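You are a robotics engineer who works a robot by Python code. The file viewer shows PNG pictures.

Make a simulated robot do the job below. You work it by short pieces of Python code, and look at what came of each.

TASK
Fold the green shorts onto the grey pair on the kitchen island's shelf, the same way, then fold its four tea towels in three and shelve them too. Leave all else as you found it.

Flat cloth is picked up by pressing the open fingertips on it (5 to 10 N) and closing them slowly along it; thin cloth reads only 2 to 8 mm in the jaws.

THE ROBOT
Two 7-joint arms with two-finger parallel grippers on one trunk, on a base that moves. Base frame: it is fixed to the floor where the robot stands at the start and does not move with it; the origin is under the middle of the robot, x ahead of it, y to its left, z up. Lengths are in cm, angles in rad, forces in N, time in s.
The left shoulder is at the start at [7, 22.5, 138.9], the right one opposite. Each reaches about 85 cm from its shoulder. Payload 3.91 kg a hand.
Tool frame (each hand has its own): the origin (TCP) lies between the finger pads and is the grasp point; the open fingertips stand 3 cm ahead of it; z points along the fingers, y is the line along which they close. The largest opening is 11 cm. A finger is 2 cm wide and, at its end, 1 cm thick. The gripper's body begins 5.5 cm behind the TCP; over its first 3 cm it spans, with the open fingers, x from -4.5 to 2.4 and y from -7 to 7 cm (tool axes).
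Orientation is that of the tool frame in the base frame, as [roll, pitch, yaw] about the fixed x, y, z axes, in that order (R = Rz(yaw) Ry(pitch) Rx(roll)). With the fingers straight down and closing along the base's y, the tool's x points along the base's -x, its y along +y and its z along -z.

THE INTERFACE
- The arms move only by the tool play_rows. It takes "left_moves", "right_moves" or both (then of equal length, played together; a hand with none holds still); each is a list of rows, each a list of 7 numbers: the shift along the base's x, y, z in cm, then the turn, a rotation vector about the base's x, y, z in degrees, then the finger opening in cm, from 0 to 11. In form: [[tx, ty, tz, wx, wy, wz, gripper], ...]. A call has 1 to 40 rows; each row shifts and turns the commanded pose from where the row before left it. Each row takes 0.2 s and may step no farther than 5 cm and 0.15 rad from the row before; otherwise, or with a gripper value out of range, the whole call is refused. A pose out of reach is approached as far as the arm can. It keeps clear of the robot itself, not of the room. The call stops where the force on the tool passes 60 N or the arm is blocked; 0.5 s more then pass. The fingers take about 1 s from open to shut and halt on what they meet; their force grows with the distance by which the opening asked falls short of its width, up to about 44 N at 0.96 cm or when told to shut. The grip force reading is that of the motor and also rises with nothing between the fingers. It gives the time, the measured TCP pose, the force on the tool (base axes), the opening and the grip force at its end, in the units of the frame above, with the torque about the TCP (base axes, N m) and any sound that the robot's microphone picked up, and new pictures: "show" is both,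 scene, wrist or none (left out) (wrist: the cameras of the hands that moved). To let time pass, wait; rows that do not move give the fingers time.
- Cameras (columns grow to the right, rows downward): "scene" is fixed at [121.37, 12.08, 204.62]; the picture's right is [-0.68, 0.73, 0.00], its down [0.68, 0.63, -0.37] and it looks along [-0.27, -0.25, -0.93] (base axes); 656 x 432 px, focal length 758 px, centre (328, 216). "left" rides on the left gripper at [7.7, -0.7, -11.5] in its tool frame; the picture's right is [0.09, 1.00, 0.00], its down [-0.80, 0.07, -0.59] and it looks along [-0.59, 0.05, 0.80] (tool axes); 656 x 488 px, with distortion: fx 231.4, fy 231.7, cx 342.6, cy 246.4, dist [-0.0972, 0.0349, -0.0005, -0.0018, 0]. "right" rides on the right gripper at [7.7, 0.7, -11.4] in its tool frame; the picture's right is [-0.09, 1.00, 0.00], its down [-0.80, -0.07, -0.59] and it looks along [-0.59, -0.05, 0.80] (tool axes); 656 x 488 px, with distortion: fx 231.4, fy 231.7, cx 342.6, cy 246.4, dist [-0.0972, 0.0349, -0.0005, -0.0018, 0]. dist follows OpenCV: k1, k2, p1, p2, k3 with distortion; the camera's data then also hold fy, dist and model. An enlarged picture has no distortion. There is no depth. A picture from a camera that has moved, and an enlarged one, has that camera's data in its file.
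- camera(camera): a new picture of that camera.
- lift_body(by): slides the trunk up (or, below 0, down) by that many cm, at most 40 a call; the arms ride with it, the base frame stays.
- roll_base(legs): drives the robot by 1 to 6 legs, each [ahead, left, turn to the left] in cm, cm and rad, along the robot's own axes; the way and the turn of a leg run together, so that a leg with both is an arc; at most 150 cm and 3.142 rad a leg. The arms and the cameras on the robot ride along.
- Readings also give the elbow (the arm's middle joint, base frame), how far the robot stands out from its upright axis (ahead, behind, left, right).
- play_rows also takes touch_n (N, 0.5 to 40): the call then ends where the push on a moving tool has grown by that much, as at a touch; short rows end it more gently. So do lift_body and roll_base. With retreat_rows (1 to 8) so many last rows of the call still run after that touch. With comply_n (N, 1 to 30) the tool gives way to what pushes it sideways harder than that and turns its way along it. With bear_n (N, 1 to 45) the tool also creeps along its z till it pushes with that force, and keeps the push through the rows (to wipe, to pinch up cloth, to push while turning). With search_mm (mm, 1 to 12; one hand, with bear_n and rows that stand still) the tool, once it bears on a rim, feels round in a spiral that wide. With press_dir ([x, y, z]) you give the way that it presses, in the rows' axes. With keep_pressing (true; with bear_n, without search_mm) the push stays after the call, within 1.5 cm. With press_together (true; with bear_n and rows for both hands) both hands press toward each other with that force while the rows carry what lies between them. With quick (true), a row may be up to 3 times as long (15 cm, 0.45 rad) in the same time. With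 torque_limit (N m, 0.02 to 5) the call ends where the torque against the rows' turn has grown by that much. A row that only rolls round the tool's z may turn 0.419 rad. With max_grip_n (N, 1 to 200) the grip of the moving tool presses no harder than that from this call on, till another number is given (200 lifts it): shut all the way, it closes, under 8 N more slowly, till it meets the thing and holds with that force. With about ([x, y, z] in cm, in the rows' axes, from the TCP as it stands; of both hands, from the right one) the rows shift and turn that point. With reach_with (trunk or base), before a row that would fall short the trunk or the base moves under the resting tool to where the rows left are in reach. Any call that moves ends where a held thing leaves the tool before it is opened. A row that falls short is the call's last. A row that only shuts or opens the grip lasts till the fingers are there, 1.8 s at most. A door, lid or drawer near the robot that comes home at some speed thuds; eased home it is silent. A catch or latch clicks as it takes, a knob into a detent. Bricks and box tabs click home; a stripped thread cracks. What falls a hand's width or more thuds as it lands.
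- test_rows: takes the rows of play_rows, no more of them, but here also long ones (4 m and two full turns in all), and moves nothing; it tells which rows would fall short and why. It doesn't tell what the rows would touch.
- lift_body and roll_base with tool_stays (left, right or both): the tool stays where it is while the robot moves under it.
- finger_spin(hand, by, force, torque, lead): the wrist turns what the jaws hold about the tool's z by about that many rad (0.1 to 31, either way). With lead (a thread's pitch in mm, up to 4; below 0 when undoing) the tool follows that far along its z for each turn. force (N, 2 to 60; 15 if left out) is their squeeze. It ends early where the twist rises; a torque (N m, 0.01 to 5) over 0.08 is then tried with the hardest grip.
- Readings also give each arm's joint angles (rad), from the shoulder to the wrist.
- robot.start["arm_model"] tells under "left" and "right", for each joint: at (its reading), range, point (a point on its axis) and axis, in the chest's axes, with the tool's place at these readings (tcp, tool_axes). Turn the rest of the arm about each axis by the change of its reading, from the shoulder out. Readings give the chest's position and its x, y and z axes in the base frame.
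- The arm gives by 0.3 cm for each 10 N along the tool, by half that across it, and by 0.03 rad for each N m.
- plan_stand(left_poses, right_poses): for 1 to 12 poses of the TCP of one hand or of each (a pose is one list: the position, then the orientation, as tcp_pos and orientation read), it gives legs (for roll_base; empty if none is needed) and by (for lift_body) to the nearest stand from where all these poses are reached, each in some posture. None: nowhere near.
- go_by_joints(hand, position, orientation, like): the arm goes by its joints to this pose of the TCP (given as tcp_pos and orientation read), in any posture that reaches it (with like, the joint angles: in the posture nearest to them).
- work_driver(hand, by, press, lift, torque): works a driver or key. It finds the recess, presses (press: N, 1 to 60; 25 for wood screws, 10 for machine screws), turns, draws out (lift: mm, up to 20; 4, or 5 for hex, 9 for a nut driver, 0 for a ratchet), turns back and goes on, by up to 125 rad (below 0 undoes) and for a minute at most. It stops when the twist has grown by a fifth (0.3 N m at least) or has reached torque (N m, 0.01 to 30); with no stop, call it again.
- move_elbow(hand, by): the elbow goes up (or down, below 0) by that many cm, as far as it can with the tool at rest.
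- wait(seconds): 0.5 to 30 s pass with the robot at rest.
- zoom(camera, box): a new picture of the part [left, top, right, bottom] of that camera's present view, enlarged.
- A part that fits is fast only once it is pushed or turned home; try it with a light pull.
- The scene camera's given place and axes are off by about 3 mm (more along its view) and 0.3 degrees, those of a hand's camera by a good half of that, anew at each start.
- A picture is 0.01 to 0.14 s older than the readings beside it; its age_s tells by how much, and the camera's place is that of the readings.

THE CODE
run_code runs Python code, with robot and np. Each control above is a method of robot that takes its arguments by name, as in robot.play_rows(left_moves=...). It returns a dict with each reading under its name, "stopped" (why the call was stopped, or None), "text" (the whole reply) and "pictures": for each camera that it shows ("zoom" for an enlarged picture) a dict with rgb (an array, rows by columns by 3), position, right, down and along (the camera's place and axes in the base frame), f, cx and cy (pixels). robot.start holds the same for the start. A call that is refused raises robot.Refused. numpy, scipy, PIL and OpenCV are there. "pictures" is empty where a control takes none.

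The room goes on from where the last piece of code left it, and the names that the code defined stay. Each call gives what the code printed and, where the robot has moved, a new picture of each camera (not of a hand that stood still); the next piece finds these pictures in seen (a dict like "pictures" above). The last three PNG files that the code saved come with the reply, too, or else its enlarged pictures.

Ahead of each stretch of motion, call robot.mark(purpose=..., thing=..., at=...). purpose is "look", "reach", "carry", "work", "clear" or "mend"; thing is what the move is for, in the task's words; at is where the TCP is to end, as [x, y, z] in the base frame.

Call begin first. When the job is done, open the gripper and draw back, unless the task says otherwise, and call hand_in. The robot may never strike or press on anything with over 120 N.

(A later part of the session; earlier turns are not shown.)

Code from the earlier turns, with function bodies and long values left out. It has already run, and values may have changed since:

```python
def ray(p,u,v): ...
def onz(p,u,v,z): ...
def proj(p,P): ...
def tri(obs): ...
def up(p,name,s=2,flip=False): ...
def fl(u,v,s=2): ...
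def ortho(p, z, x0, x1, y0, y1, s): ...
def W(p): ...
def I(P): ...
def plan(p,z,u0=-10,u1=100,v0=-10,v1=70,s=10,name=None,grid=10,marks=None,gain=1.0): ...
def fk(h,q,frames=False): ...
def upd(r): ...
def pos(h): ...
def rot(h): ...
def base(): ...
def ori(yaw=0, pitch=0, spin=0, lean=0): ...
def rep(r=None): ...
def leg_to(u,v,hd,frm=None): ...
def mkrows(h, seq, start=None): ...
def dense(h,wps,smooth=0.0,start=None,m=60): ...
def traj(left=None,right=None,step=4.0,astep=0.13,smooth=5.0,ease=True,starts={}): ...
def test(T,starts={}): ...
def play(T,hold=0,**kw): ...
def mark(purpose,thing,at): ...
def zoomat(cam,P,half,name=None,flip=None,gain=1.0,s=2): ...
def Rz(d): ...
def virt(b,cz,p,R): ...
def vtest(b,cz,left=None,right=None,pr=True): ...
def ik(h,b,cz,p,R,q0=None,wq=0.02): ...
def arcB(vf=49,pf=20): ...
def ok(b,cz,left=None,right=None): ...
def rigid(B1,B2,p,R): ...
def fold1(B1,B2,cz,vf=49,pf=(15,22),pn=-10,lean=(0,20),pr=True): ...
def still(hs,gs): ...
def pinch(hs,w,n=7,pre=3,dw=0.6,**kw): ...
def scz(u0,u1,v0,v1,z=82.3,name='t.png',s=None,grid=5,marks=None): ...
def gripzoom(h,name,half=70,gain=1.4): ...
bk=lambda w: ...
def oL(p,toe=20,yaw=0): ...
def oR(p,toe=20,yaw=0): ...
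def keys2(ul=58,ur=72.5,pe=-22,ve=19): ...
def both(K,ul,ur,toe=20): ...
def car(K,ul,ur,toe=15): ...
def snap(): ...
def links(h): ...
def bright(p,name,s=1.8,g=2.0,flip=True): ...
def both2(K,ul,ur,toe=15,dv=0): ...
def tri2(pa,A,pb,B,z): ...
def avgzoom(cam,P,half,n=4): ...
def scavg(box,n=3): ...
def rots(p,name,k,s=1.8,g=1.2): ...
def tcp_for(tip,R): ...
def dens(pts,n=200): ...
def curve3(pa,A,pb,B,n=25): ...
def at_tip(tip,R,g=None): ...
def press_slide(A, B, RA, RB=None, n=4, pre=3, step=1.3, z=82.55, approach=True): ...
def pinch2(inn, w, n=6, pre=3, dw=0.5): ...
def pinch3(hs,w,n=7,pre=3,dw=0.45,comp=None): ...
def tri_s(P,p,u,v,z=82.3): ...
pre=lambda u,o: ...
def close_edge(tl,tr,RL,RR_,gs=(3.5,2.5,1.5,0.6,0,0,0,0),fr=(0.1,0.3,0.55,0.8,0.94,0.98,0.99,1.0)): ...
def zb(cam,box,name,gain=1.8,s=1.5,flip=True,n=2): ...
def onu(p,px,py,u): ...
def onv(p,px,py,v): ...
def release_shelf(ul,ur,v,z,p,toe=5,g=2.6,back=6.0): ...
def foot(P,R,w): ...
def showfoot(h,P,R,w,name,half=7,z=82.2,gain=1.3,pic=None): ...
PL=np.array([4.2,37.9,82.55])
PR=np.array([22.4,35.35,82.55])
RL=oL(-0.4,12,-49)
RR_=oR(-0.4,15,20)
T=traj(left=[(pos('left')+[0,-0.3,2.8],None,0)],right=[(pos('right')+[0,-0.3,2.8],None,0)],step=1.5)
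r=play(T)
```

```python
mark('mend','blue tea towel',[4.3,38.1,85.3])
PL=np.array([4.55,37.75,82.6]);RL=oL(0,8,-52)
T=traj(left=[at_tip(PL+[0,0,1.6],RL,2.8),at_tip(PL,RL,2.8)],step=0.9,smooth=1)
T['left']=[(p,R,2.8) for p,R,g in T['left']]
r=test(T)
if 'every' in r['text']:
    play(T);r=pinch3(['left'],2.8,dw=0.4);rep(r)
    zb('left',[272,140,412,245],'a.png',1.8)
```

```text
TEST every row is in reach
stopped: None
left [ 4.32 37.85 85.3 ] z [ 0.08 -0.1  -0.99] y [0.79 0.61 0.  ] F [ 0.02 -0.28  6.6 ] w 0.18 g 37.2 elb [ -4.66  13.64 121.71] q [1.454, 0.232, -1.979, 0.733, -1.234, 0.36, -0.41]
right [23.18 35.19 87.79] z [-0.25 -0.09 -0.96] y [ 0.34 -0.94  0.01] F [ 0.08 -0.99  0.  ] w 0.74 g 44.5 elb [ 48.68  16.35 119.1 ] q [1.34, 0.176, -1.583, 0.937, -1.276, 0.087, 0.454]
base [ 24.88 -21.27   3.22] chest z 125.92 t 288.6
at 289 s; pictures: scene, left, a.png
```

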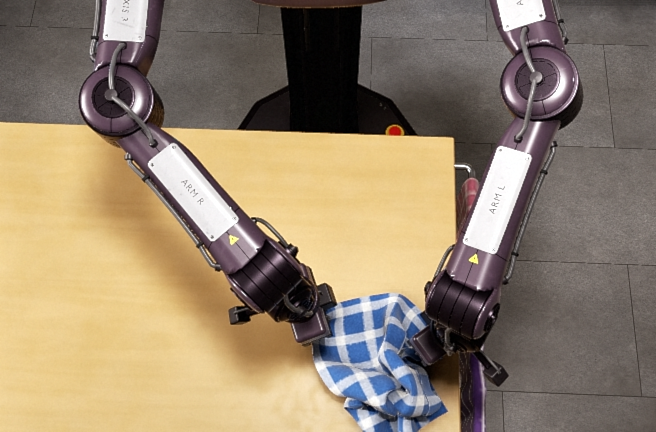

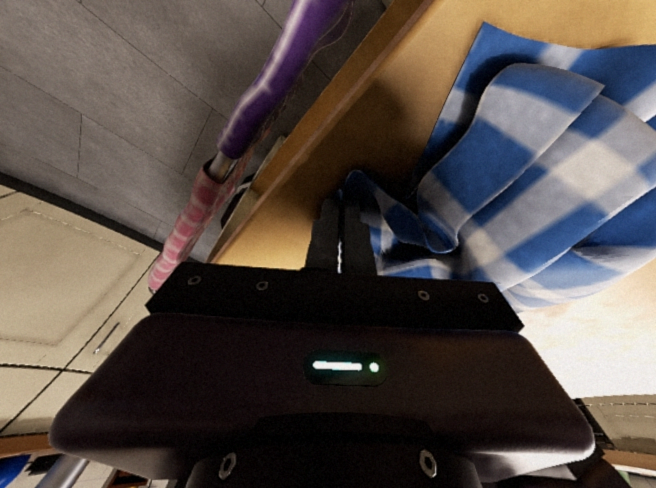

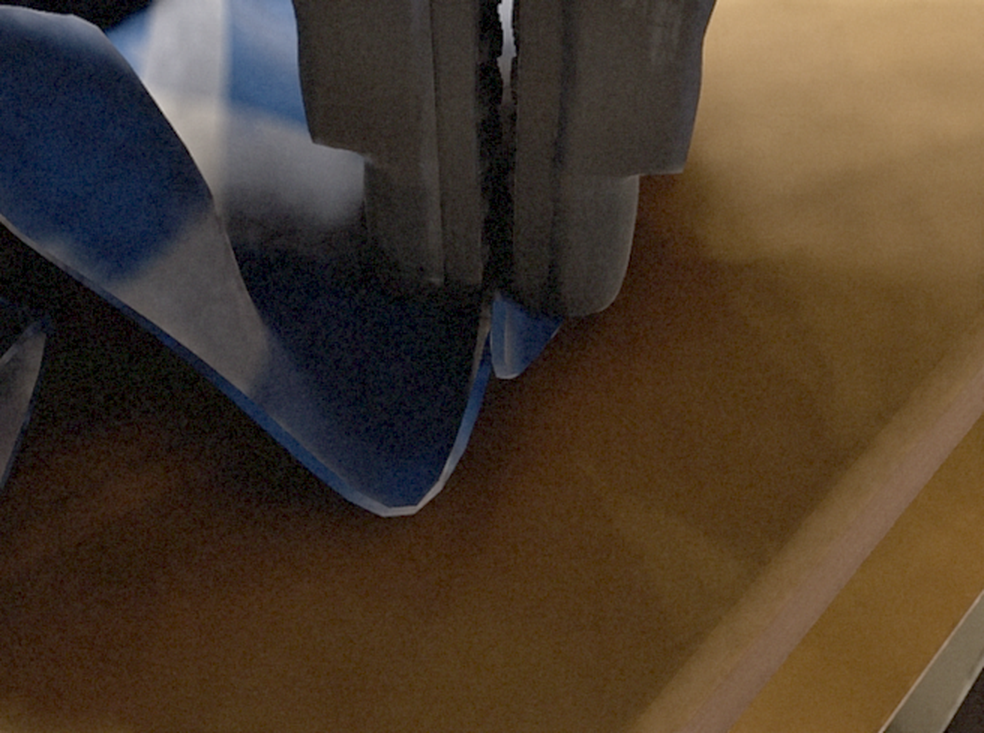

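```python
mark('work','blue tea towel',[10,31,131])
T=traj(left=[([4.5,37.5,89],oL(0,9,-48),0),([6,35,99],oL(6,12,-20),0),([8.5,32.5,110],oL(12,15,0),0),([9.8,31.5,119],oL(18,15,3),0)],
       right=[([23.8,35.3,90.5],oR(0,15,18),0),([28,35,99],oR(6,15,10),0),([32,33.6,110],oR(12,15,4),0),([33.4,32.8,119],oR(18,15,3),0)],step=3.5)
r=test(T)
if 'every' in r['text']:
    r=play(T);rep(r)
    if not r['stopped']:
        r=upd(robot.lift_body(by=12));rep(r)
    S=snap()
```

```text
TEST every row is in reach
stopped: None
left [  9.86  31.23 118.74] z [ 0.25  0.31 -0.92] y [-0.06  0.95  0.31] F [-0.3  -1.58  0.4 ] w 0.17 g 37.4 elb [-17.65   3.04 139.1 ] q [2.187, 0.737, -1.806, 1.796, -1.25, 0.335, 1.112]
right [ 33.41  32.75 119.07] z [-0.28  0.29 -0.92] y [ 0.05 -0.95 -0.31] F [-0.69 -0.2  -2.5 ] w 0.19 g 41.1 elb [ 64.05   7.7  139.6 ] q [2.201, 0.712, -1.817, 1.785, -1.239, 0.34, 1.121]
base [ 24.88 -21.27   3.22] chest z 125.86 t 292.1
stopped: None
left [  9.79  31.36 130.63] z [ 0.25  0.31 -0.92] y [-0.06  0.95  0.3 ] F [ 0.18 -1.33  0.  ] w 0.17 g 37.1 elb [-17.79   3.03 151.1 ] q [2.185, 0.738, -1.808, 1.798, -1.248, 0.333, 1.11]
right [ 33.33  32.87 130.96] z [-0.28  0.28 -0.92] y [ 0.05 -0.95 -0.31] F [-1.35 -0.82 -0.9 ] w 0.19 g 40.1 elb [ 63.97   7.77 151.7 ] q [2.199, 0.71, -1.82, 1.785, -1.236, 0.339, 1.124]
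base [ 24.88 -21.27   3.22] chest z 137.92 t 294.2
at 295 s; pictures: scene, right, left
```

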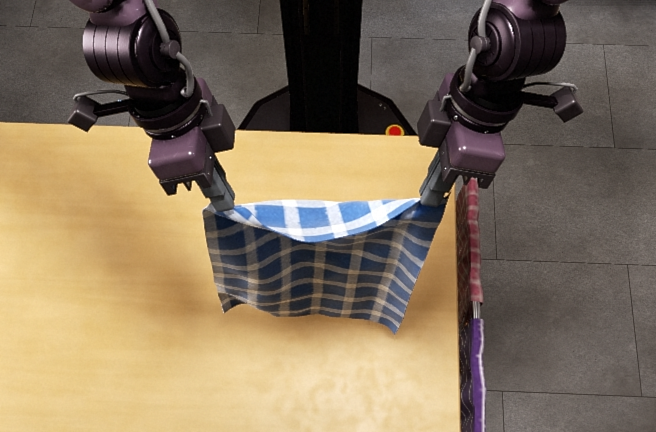

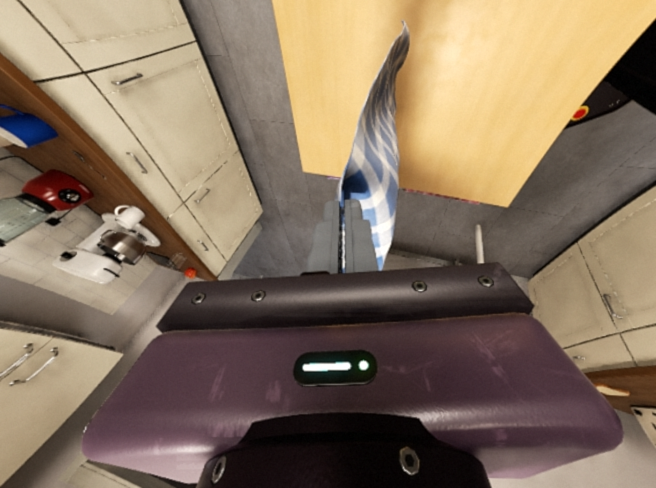

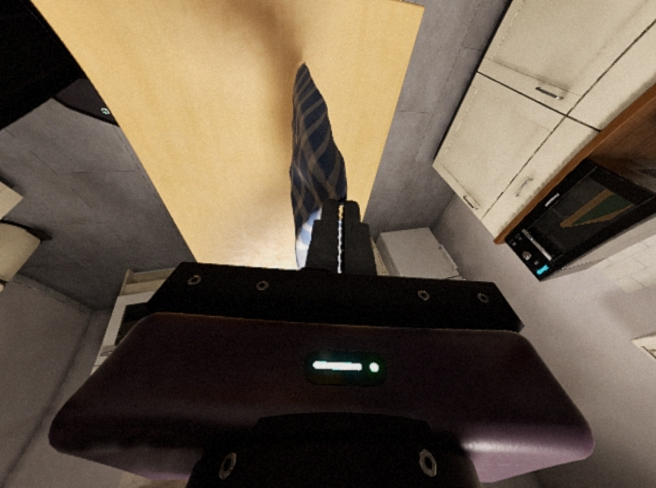

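```python
Zs=scavg([180,170,470,361]);up(Zs,'a.png',1.7)
zl=zb('left',[240,40,420,240],'b.png',1.6,flip=False);zr=zb('right',[300,10,460,230],'c.png',1.2,flip=False)
X,e=tri([(S['scene'],396,335),(S['left'],303,63)]);print(I(X),e)
X,e=tri([(S['scene'],224,313),(S['right'],405,21)]);print(I(X),e)
```

```text
[10.74 37.24 84.99] [0.3, 0.3]
[37.93 35.12 86.37] [0.2, 0.2]
at 296 s; pictures: a.png, b.png, c.png
```

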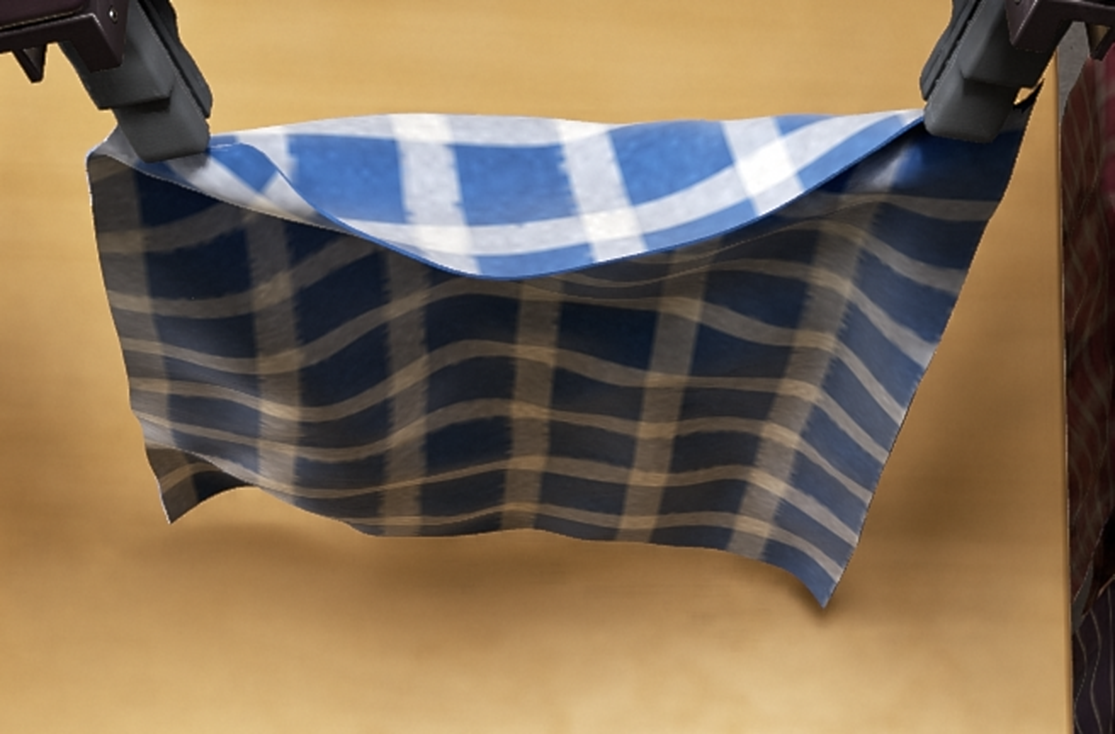

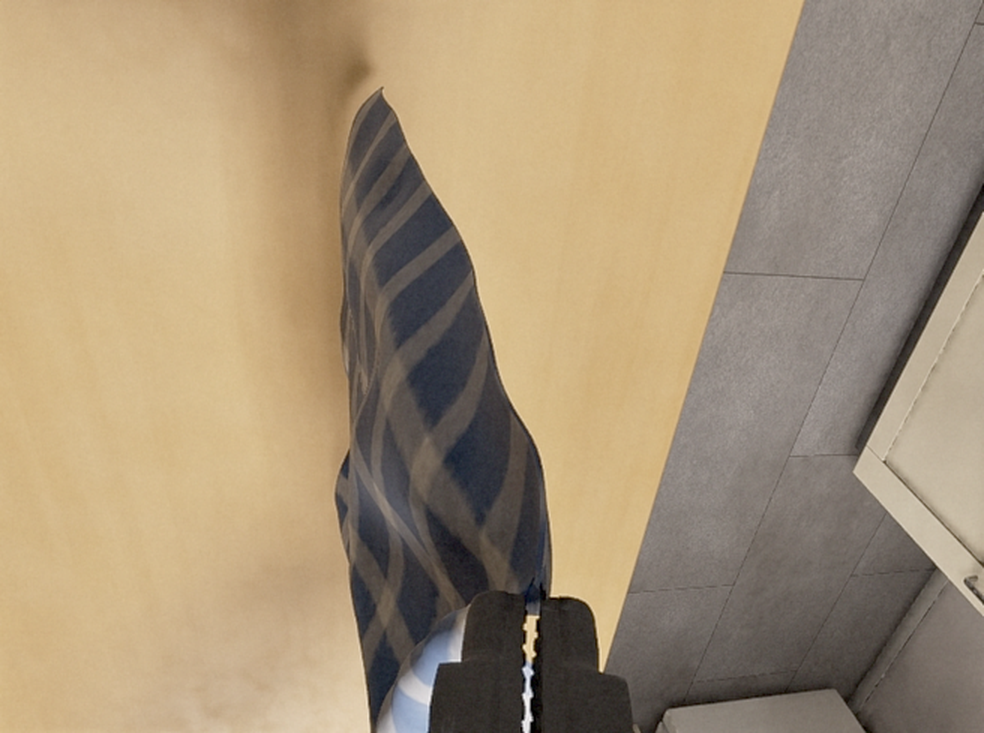

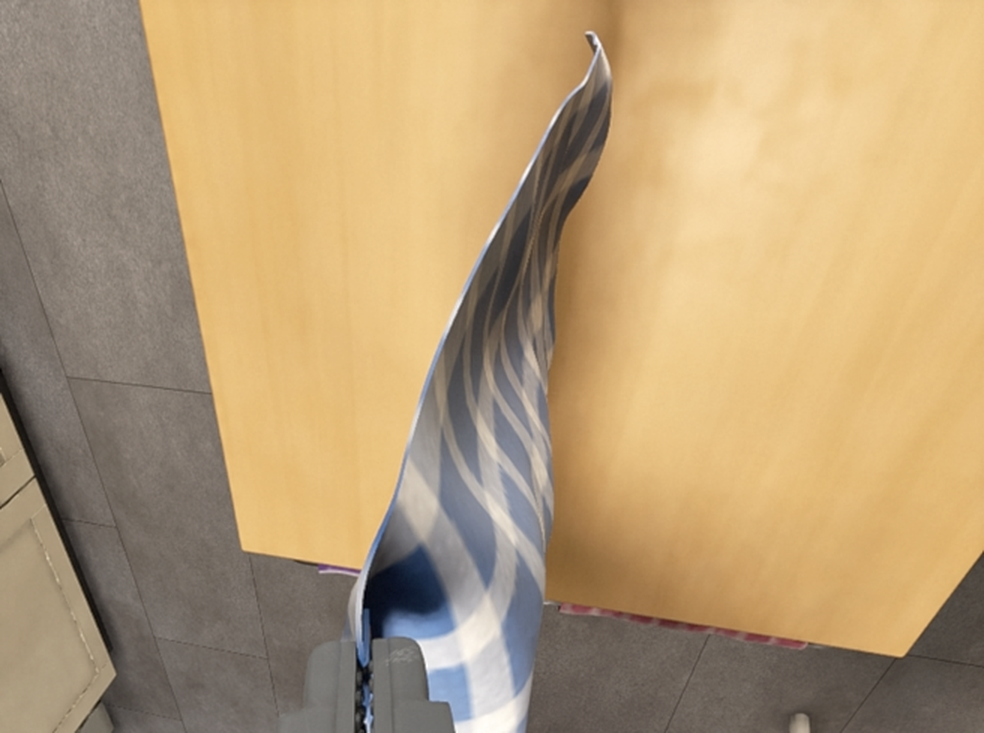

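```python
r=upd(robot.roll_base(legs=[leg_to(61.5,-33.5,0)]));print(r['stopped'],base(),pos('left'),pos('right'))
K=[(33,130.7,18,0),(35,128.5,18,0),(33.5,124,16,0),(27,116,14,0),(15,106,10,0),(2,102.5,0,0)]
ul,ur=49.0,74.7
T=traj(**both(K,ul,ur,15),step=3.2,smooth=4);r=test(T)
if 'every' in r['text']:
    r=play(T);rep(r);S=snap();scz(40,80,-8,40)
```

```text
None [ 62.33 -33.07  -0.11] [ 50.1   19.86 130.75] [ 73.7   20.   131.09]
TEST every row is in reach
stopped: None
left [ 48.88   2.09 102.46] z [ 0.26  0.01 -0.97] y [-0.    1.    0.01] F [-0.04 -1.28  0.8 ] w 0.16 g 36.7 elb [ 16.8   -6.66 138.9 ] q [1.669, 0.922, -2.072, 2.196, -0.934, -0.108, 1.189]
right [ 74.55   2.   102.54] z [-0.26 -0.   -0.97] y [ 0. -1. -0.] F [-0.61 -0.4  -0.2 ] w 0.19 g 40.6 elb [106.55  -5.98 139.2 ] q [1.679, 0.88, -2.077, 2.189, -0.935, -0.098, 1.213]
base [ 62.33 -33.06  -0.05] chest z 137.96 t 304.7
at 305 s; pictures: scene, right, left, t.png
```

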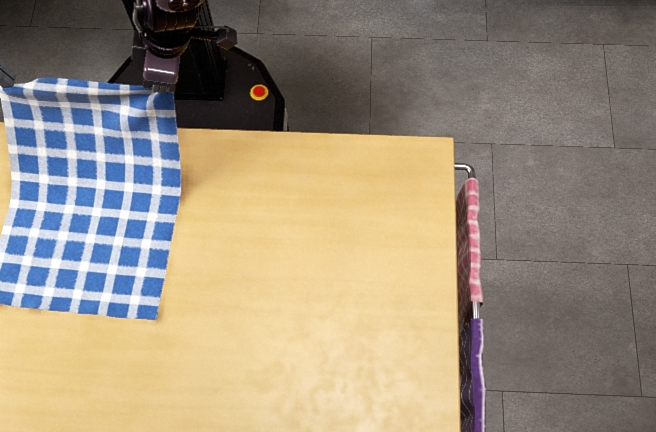

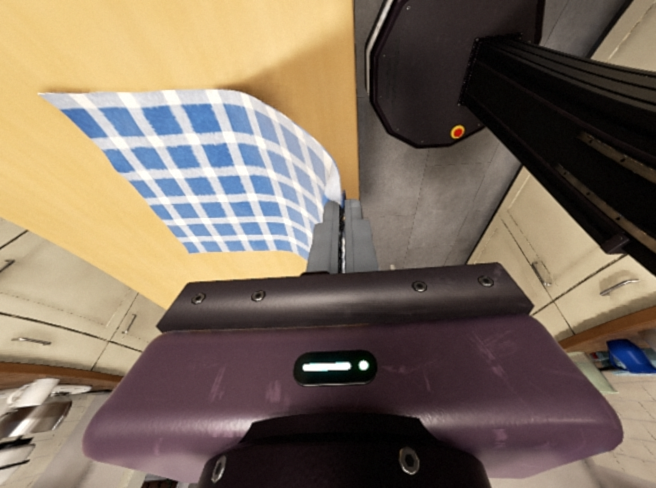

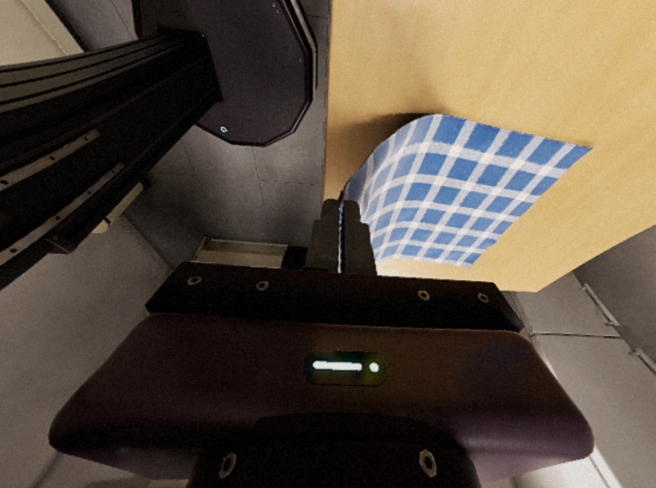

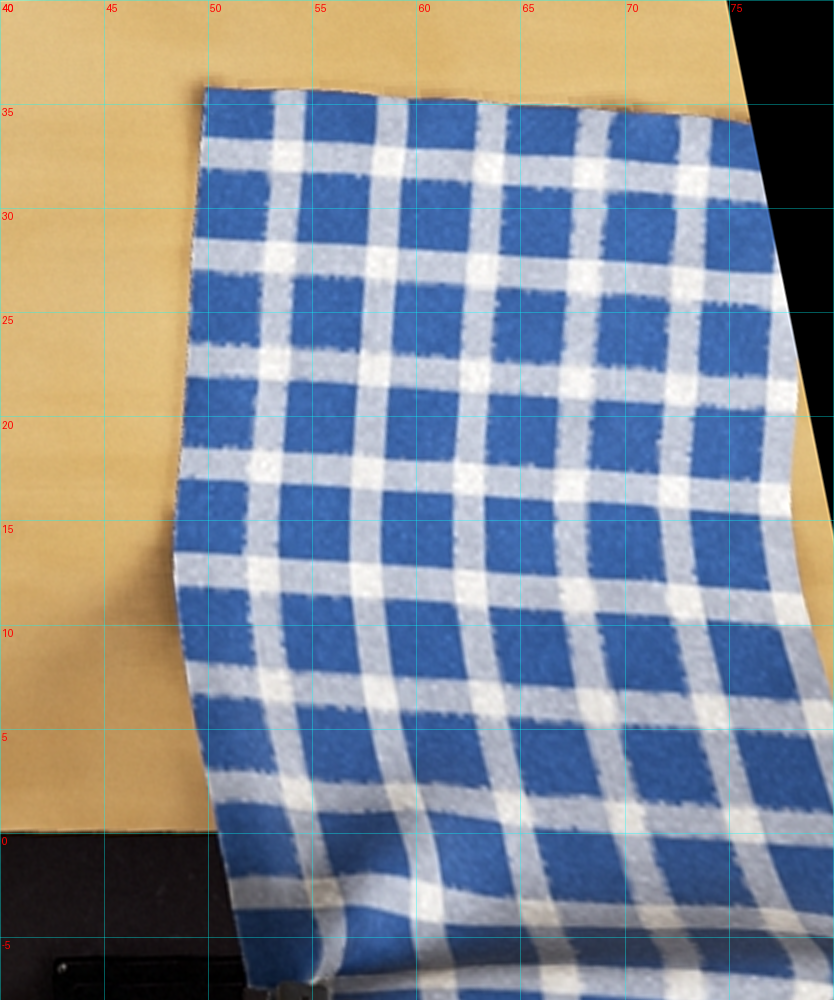

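```python
ul,ur=51.3,76.9
T=traj(left=[([ul,-4.0,106],oL(0,15),0)],right=[([ur,-3.4,106],oR(0,15),0)],step=2.2);r=test(T)
tipl,tipr=ul+0.78,ur-0.78
def foldK(K,tl,tr,toe=15,dv=0,yaw=0):
    return dict(left=[at_tip([tl,v+dv,z],oL(p,toe,yaw),g) for v,z,p,g in K],right=[at_tip([tr,v-dv,z],oR(p,toe,yaw),g) for v,z,p,g in K])
for cz in (138,132,126):
  for pe in(-30,-42):
    Kf=[(-3.7,103,0,0),(-1,97,-8,0),(4,90,-20,0),(8.3,83.4,pe,0)]
    F=foldK(Kf,tipl,tipr);print(pe,end=' ');vtest(base(),cz,**F)
```

```text
TEST every row is in reach
-30 [ 62.33 -33.06  -0.05] 138 every row is in reach
-42 [ 62.33 -33.06  -0.05] 138 left hand would fall short: row 4 (row 4: joint 3 at its end (1 is at the shoulder); short by 0.5 cm and 0.017 rad; another posture of the arm reaches the last pose; with reach_with the robot looks for a place from which the rows are in reach)
right hand would fall short: row 4 (row 4: joint 3 at its end (1 is at the shoulder); short by 0.4 cm and 0.017 rad; another posture of the arm reaches the last pose; with reach_with the robot looks for a place from which the rows are in reach)
-30 [ 62.33 -33.06  -0.05] 132 every row is in reach
-42 [ 62.33 -33.06  -0.05] 132 every row is in reach
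-30 [ 62.33 -33.06  -0.05] 126 right hand would fall short: row 1 (row 1: joint 4, 5 at its end (1 is at the shoulder); short by 1.1 cm and 0.0 rad; another posture of the arm reaches the last pose; with reach_with the robot looks for a place from which the rows are in reach)
-42 [ 62.33 -33.06  -0.05] 126 right hand would fall short: row 1 (row 1: joint 4, 5 at its end (1 is at the shoulder); short by 1.1 cm and 0.0 rad; another posture of the arm reaches the last pose; with reach_with the robot looks for a place from which the rows are in reach)
at 305 s; pictures: scene
```

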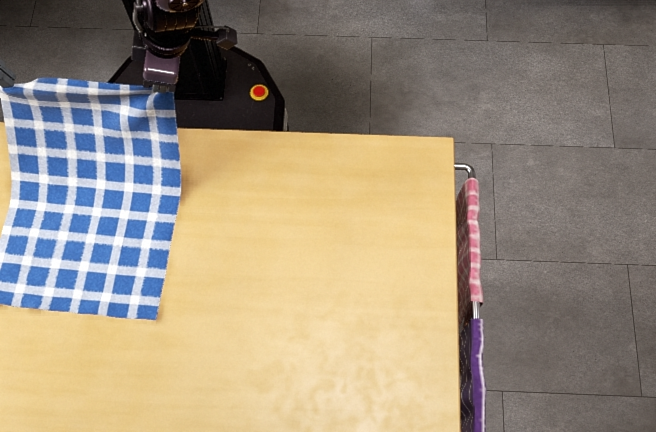

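```python
r=play(T);rep(r);S=snap();scz(40,82,-8,34,grid=2)
a=plan(S['right'],82.2,60,90,0,34,24,name='a.png',grid=2)
```

```text
stopped: None
left [ 51.32  -3.86 106.05] z [ 0.26 -0.   -0.97] y [ 0.  1. -0.] F [-0.3  -0.66  0.1 ] w 0.16 g 36.9 elb [ 17.33  -6.19 140.2 ] q [1.73, 0.894, -2.025, 2.419, -1.014, -0.147, 1.431]
right [ 76.92  -3.34 105.94] z [-0.26  0.   -0.96] y [-0.01 -1.   -0.  ] F [-0.47 -0.39 -0.9 ] w 0.19 g 40.6 elb [110.26 -10.86 140.2 ] q [1.784, 1.079, -2.098, 2.428, -1.009, -0.112, 1.258]
base [ 62.33 -33.06  -0.05] chest z 137.86 t 306.2
at 307 s; pictures: scene, right, left, t.png, a.png
```

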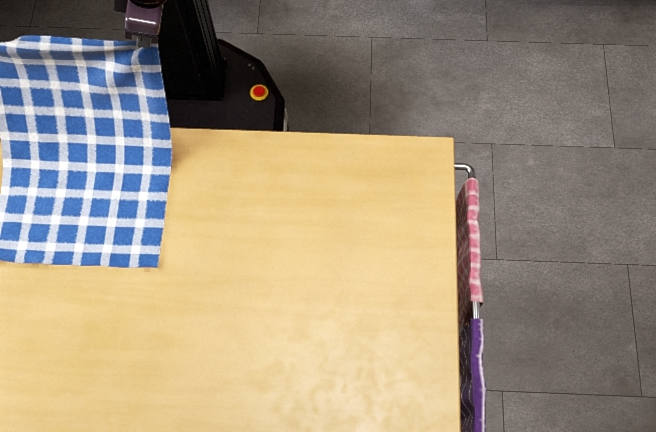

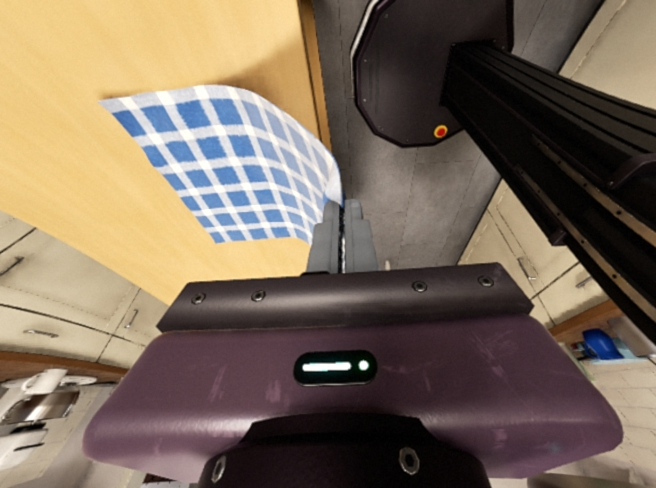

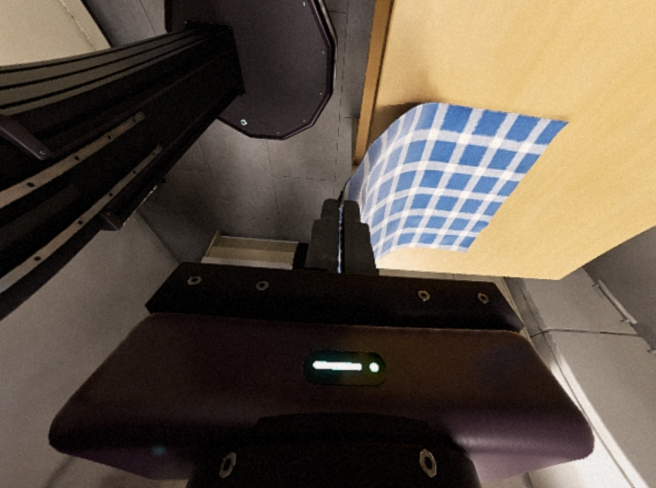

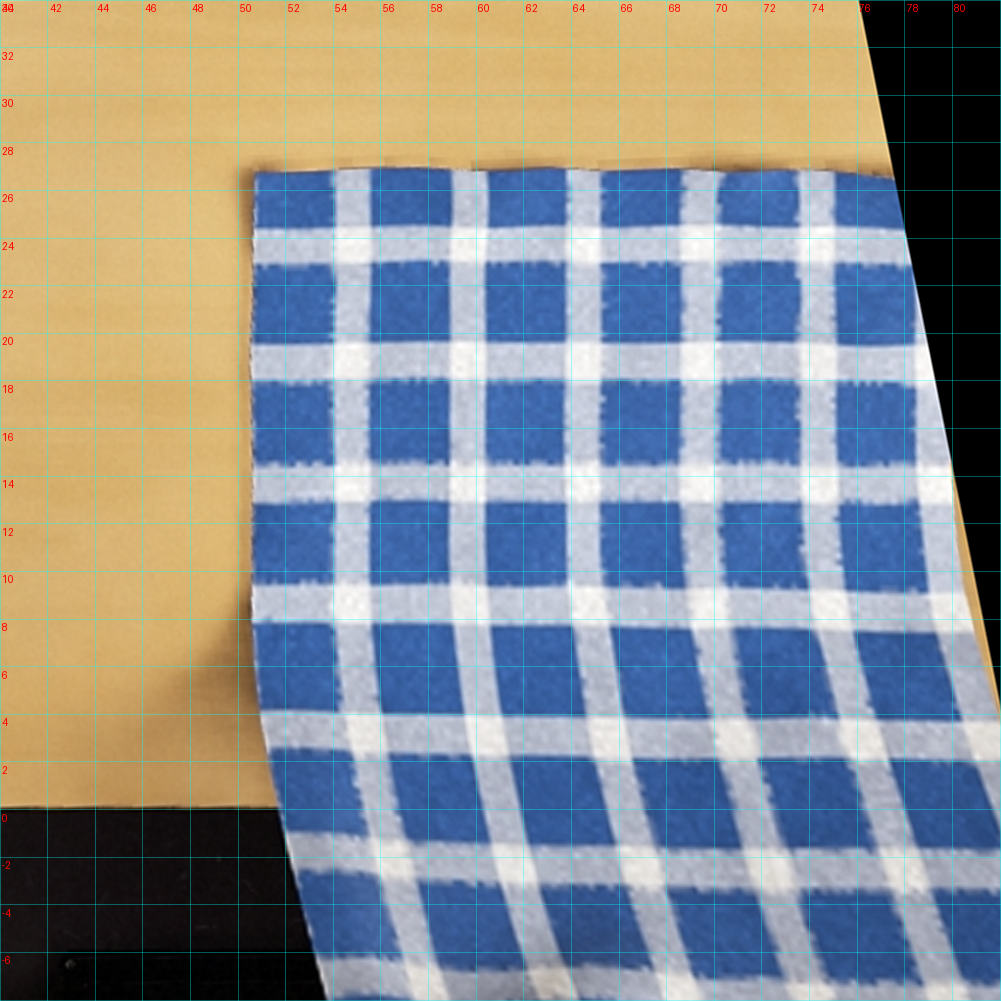

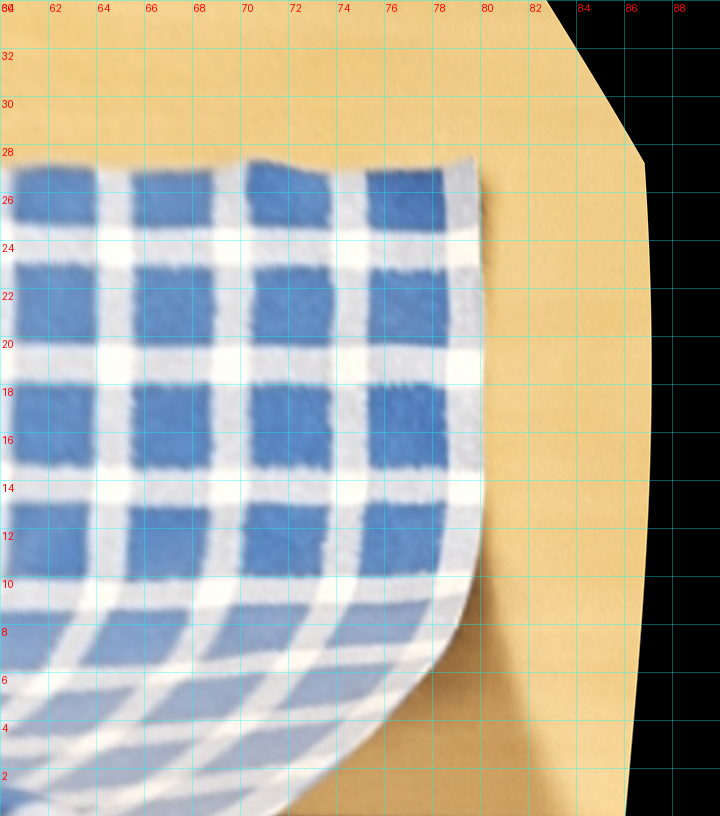

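```python
mark('work','blue tea towel',[53,10,86])
tipl,tipr=53.6,77.8
Kf=[(-2.6,99,-5,0),(1.5,93.5,-15,0),(6,87.5,-28,0),(8.3,83.6,-36,0)]
F=foldK(Kf,tipl,tipr)
F['left'][0]=at_tip([53,-2.6,99],oL(-5,15),0);F['right'][0]=at_tip([77.1,-2.6,99],oR(-5,15),0)
T=traj(**F,step=2.6,smooth=3);r=test(T)
if 'every' in r['text']:
    r=play(T);rep(r);S=snap();scz(42,82,-8,30,grid=2)
    zb('left',[220,110,440,275],'a.png',1.5);zb('right',[245,110,465,275],'b.png',1.2)
```

```text
TEST every row is in reach
stopped: None
left [52.79  9.96 85.9 ] z [ 0.26 -0.57 -0.78] y [-0.    0.81 -0.59] F [ 1.66 -0.37  0.6 ] w 0.16 g 36.8 elb [ 38.91   1.68 126.9 ] q [1.241, 0.072, -2.32, 0.74, -1.011, 0.923, 0.867]
right [78.51 10.17 85.98] z [-0.26 -0.57 -0.78] y [ 0.   -0.81  0.59] F [0.31 0.52 3.  ] w 0.19 g 40.4 elb [ 88.52   1.4  127.1 ] q [1.246, 0.176, -2.34, 0.733, -1.08, 0.935, 0.698]
base [ 62.33 -33.06  -0.05] chest z 137.93 t 309.9
at 310 s; pictures: scene, right, left, t.png, a.png, b.png
```

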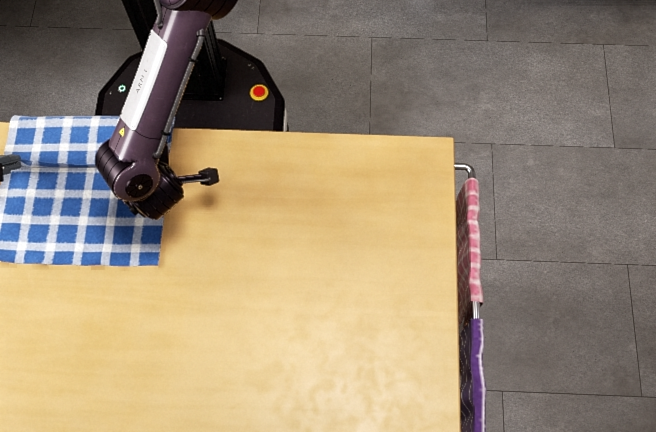

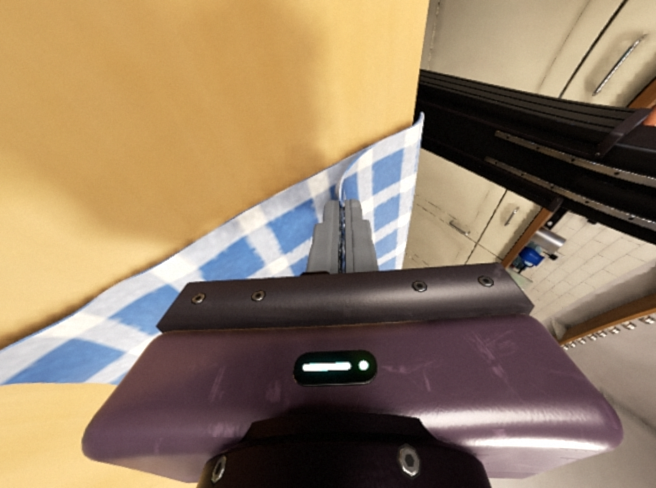

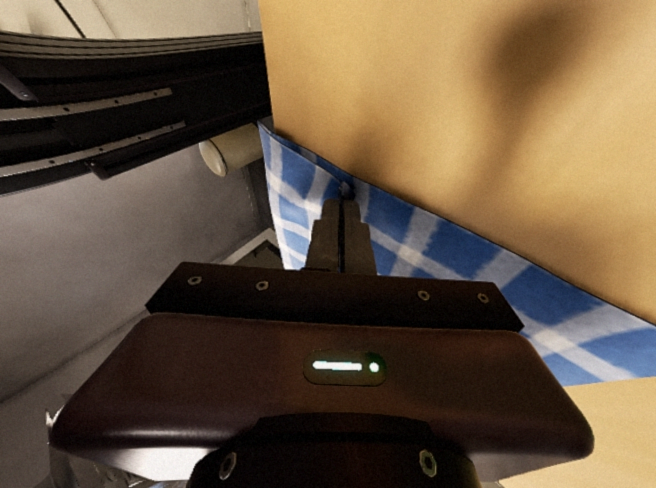

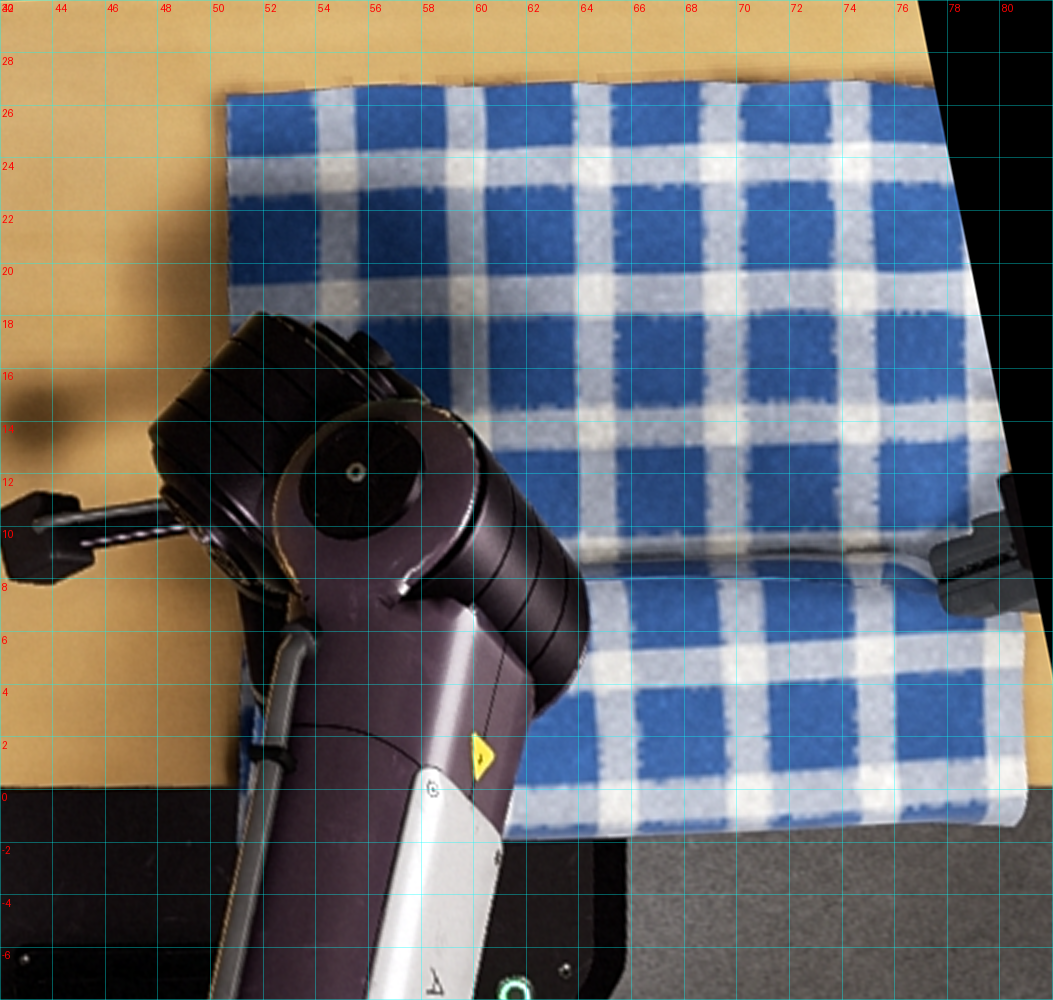

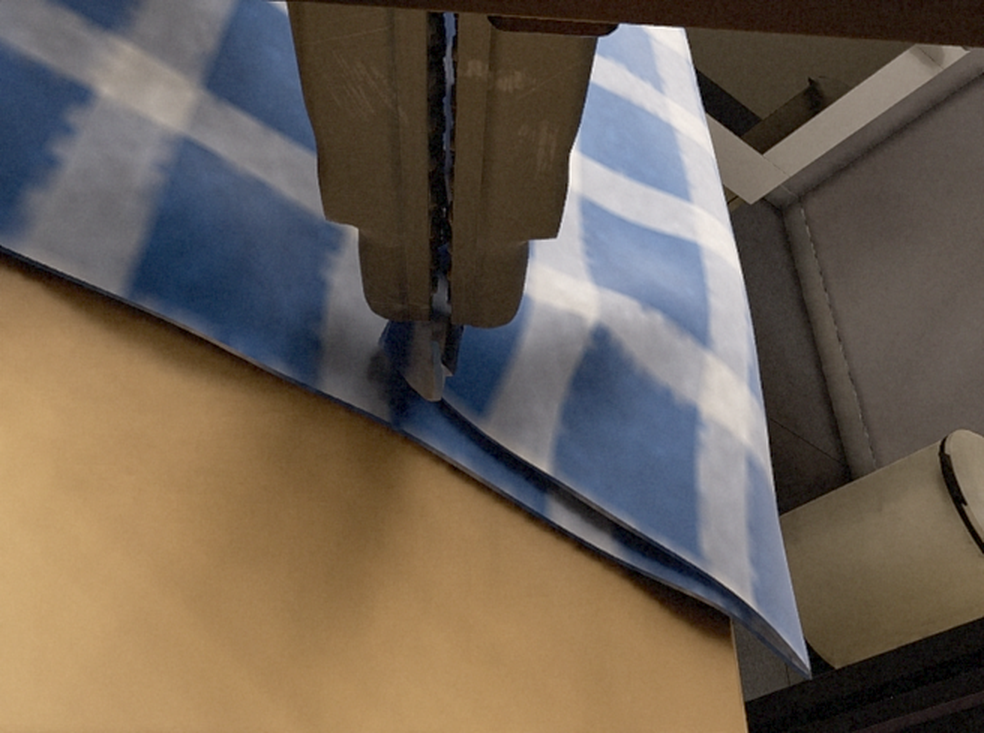

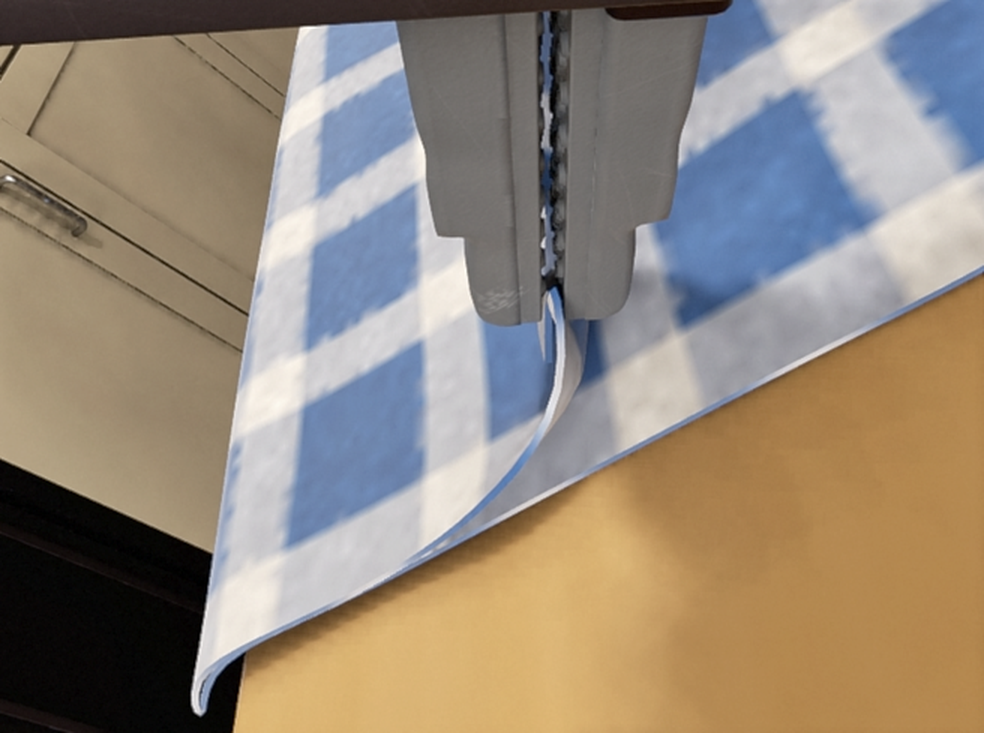

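```python
print(onu(S['left'],258,122,51),onu(S['right'],423,113,80.7))
Z=scavg([0,110,120,190]);up(Z,'a.png',1.7)
zb('right',[312,160,382,215],'b.png',1.2);zb('left',[305,160,375,215],'c.png',1.8,n=4)
```

```text
[51.   -2.09 81.84] [80.7  -2.46 81.15]
at 310 s; pictures: a.png, b.png, c.png
```

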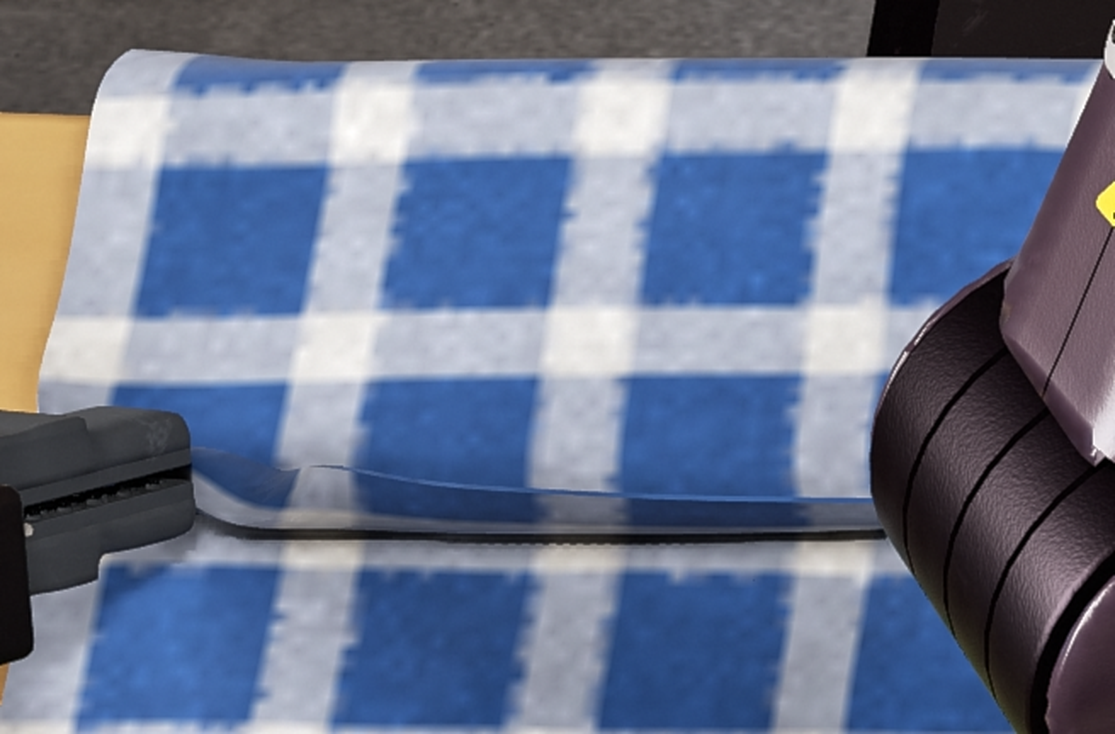

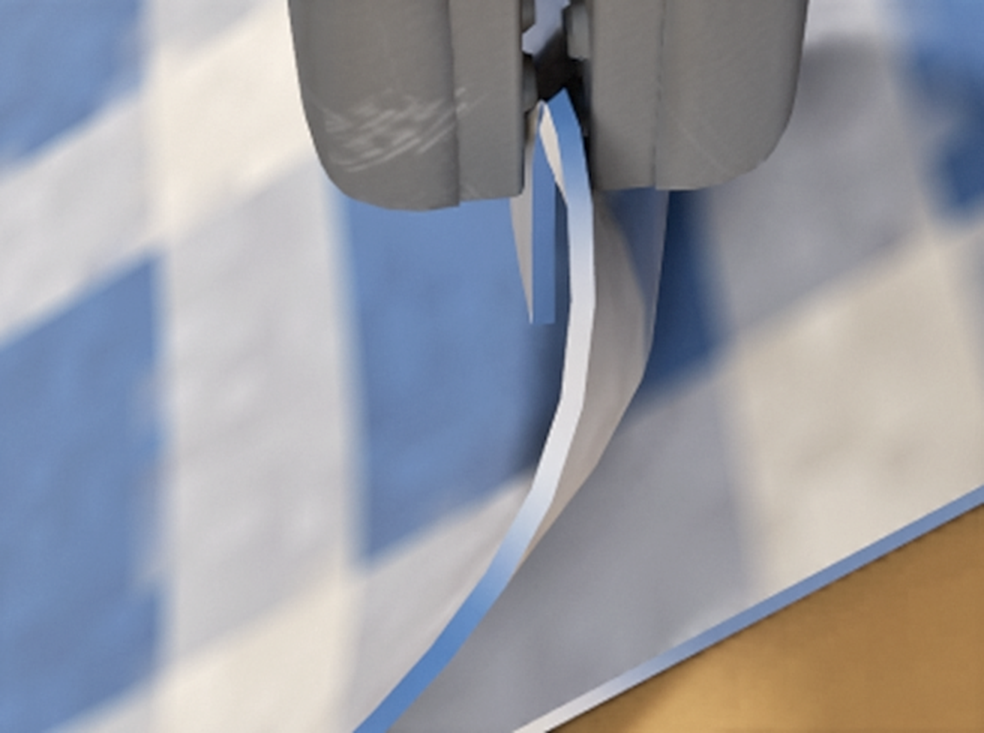

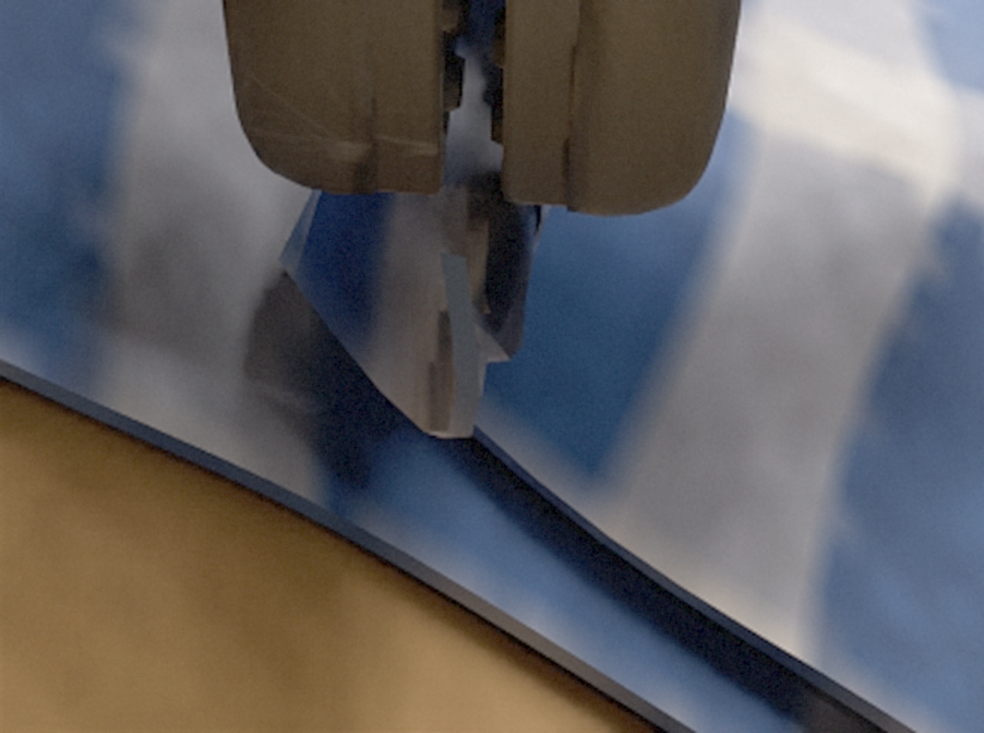

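```python
mark('reach','blue tea towel',[52,24.6,85.3])
Krel=[(7.9,83.5,-36,0),(7.6,83.4,-36,0),(7.6,83.6,-36,1.2),(7.8,83.9,-36,2.4),(7.95,84.0,-36,2.6),(8.2,84.05,-36,2.6),(9.2,84.2,-35,2.6),(11,84.8,-32,2.6)]
F=foldK(Krel,tipl,tipr);T={h:list(F[h]) for h in F}
PL=np.array([52.6,24.55,82.55]);PR=np.array([78.1,25.0,82.55]);RL=oL(0,10);RR_=oR(0,10)
st={h:T[h][-1] for h in T}
T2=traj(left=[at_tip([53,18,86.5],oL(-14,12),2.6),at_tip(PL+[0,0,2.2],RL,2.6)],right=[at_tip([78,18,86.5],oR(-14,12),2.6),at_tip(PR+[0,0,2.2],RR_,2.6)],starts=st,step=3,ease=False)
T={h:T[h]+T2[h] for h in T};r=test(T)
if 'every' in r['text']:
    r=play(T);rep(r);S=snap();scz(42,82,-8,30,grid=2)
    showfoot('left',PL,RL,2.6,'a.png');showfoot('right',PR,RR_,2.6,'b.png')
```

```text
TEST every row is in reach
stopped: None
left [52.06 24.54 87.7 ] z [ 0.18  0.   -0.98] y [0. 1. 0.] F [-0.88 -0.57  1.4 ] w 2.59 g 0.1 elb [ 36.07   2.66 130.6 ] q [1.361, 0.173, -2.208, 0.874, -0.759, 0.347, 0.894]
right [78.65 24.87 87.64] z [-0.17 -0.   -0.99] y [ 0. -1. -0.] F [-0.58 -0.68 -0.9 ] w 2.59 g 0.2 elb [ 91.96   1.74 130.2 ] q [1.34, 0.305, -2.136, 0.876, -0.81, 0.332, 0.731]
base [ 62.33 -33.06  -0.05] chest z 137.92 t 313.2
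at 313 s; pictures: scene, right, left, t.png, a.png, b.png
```

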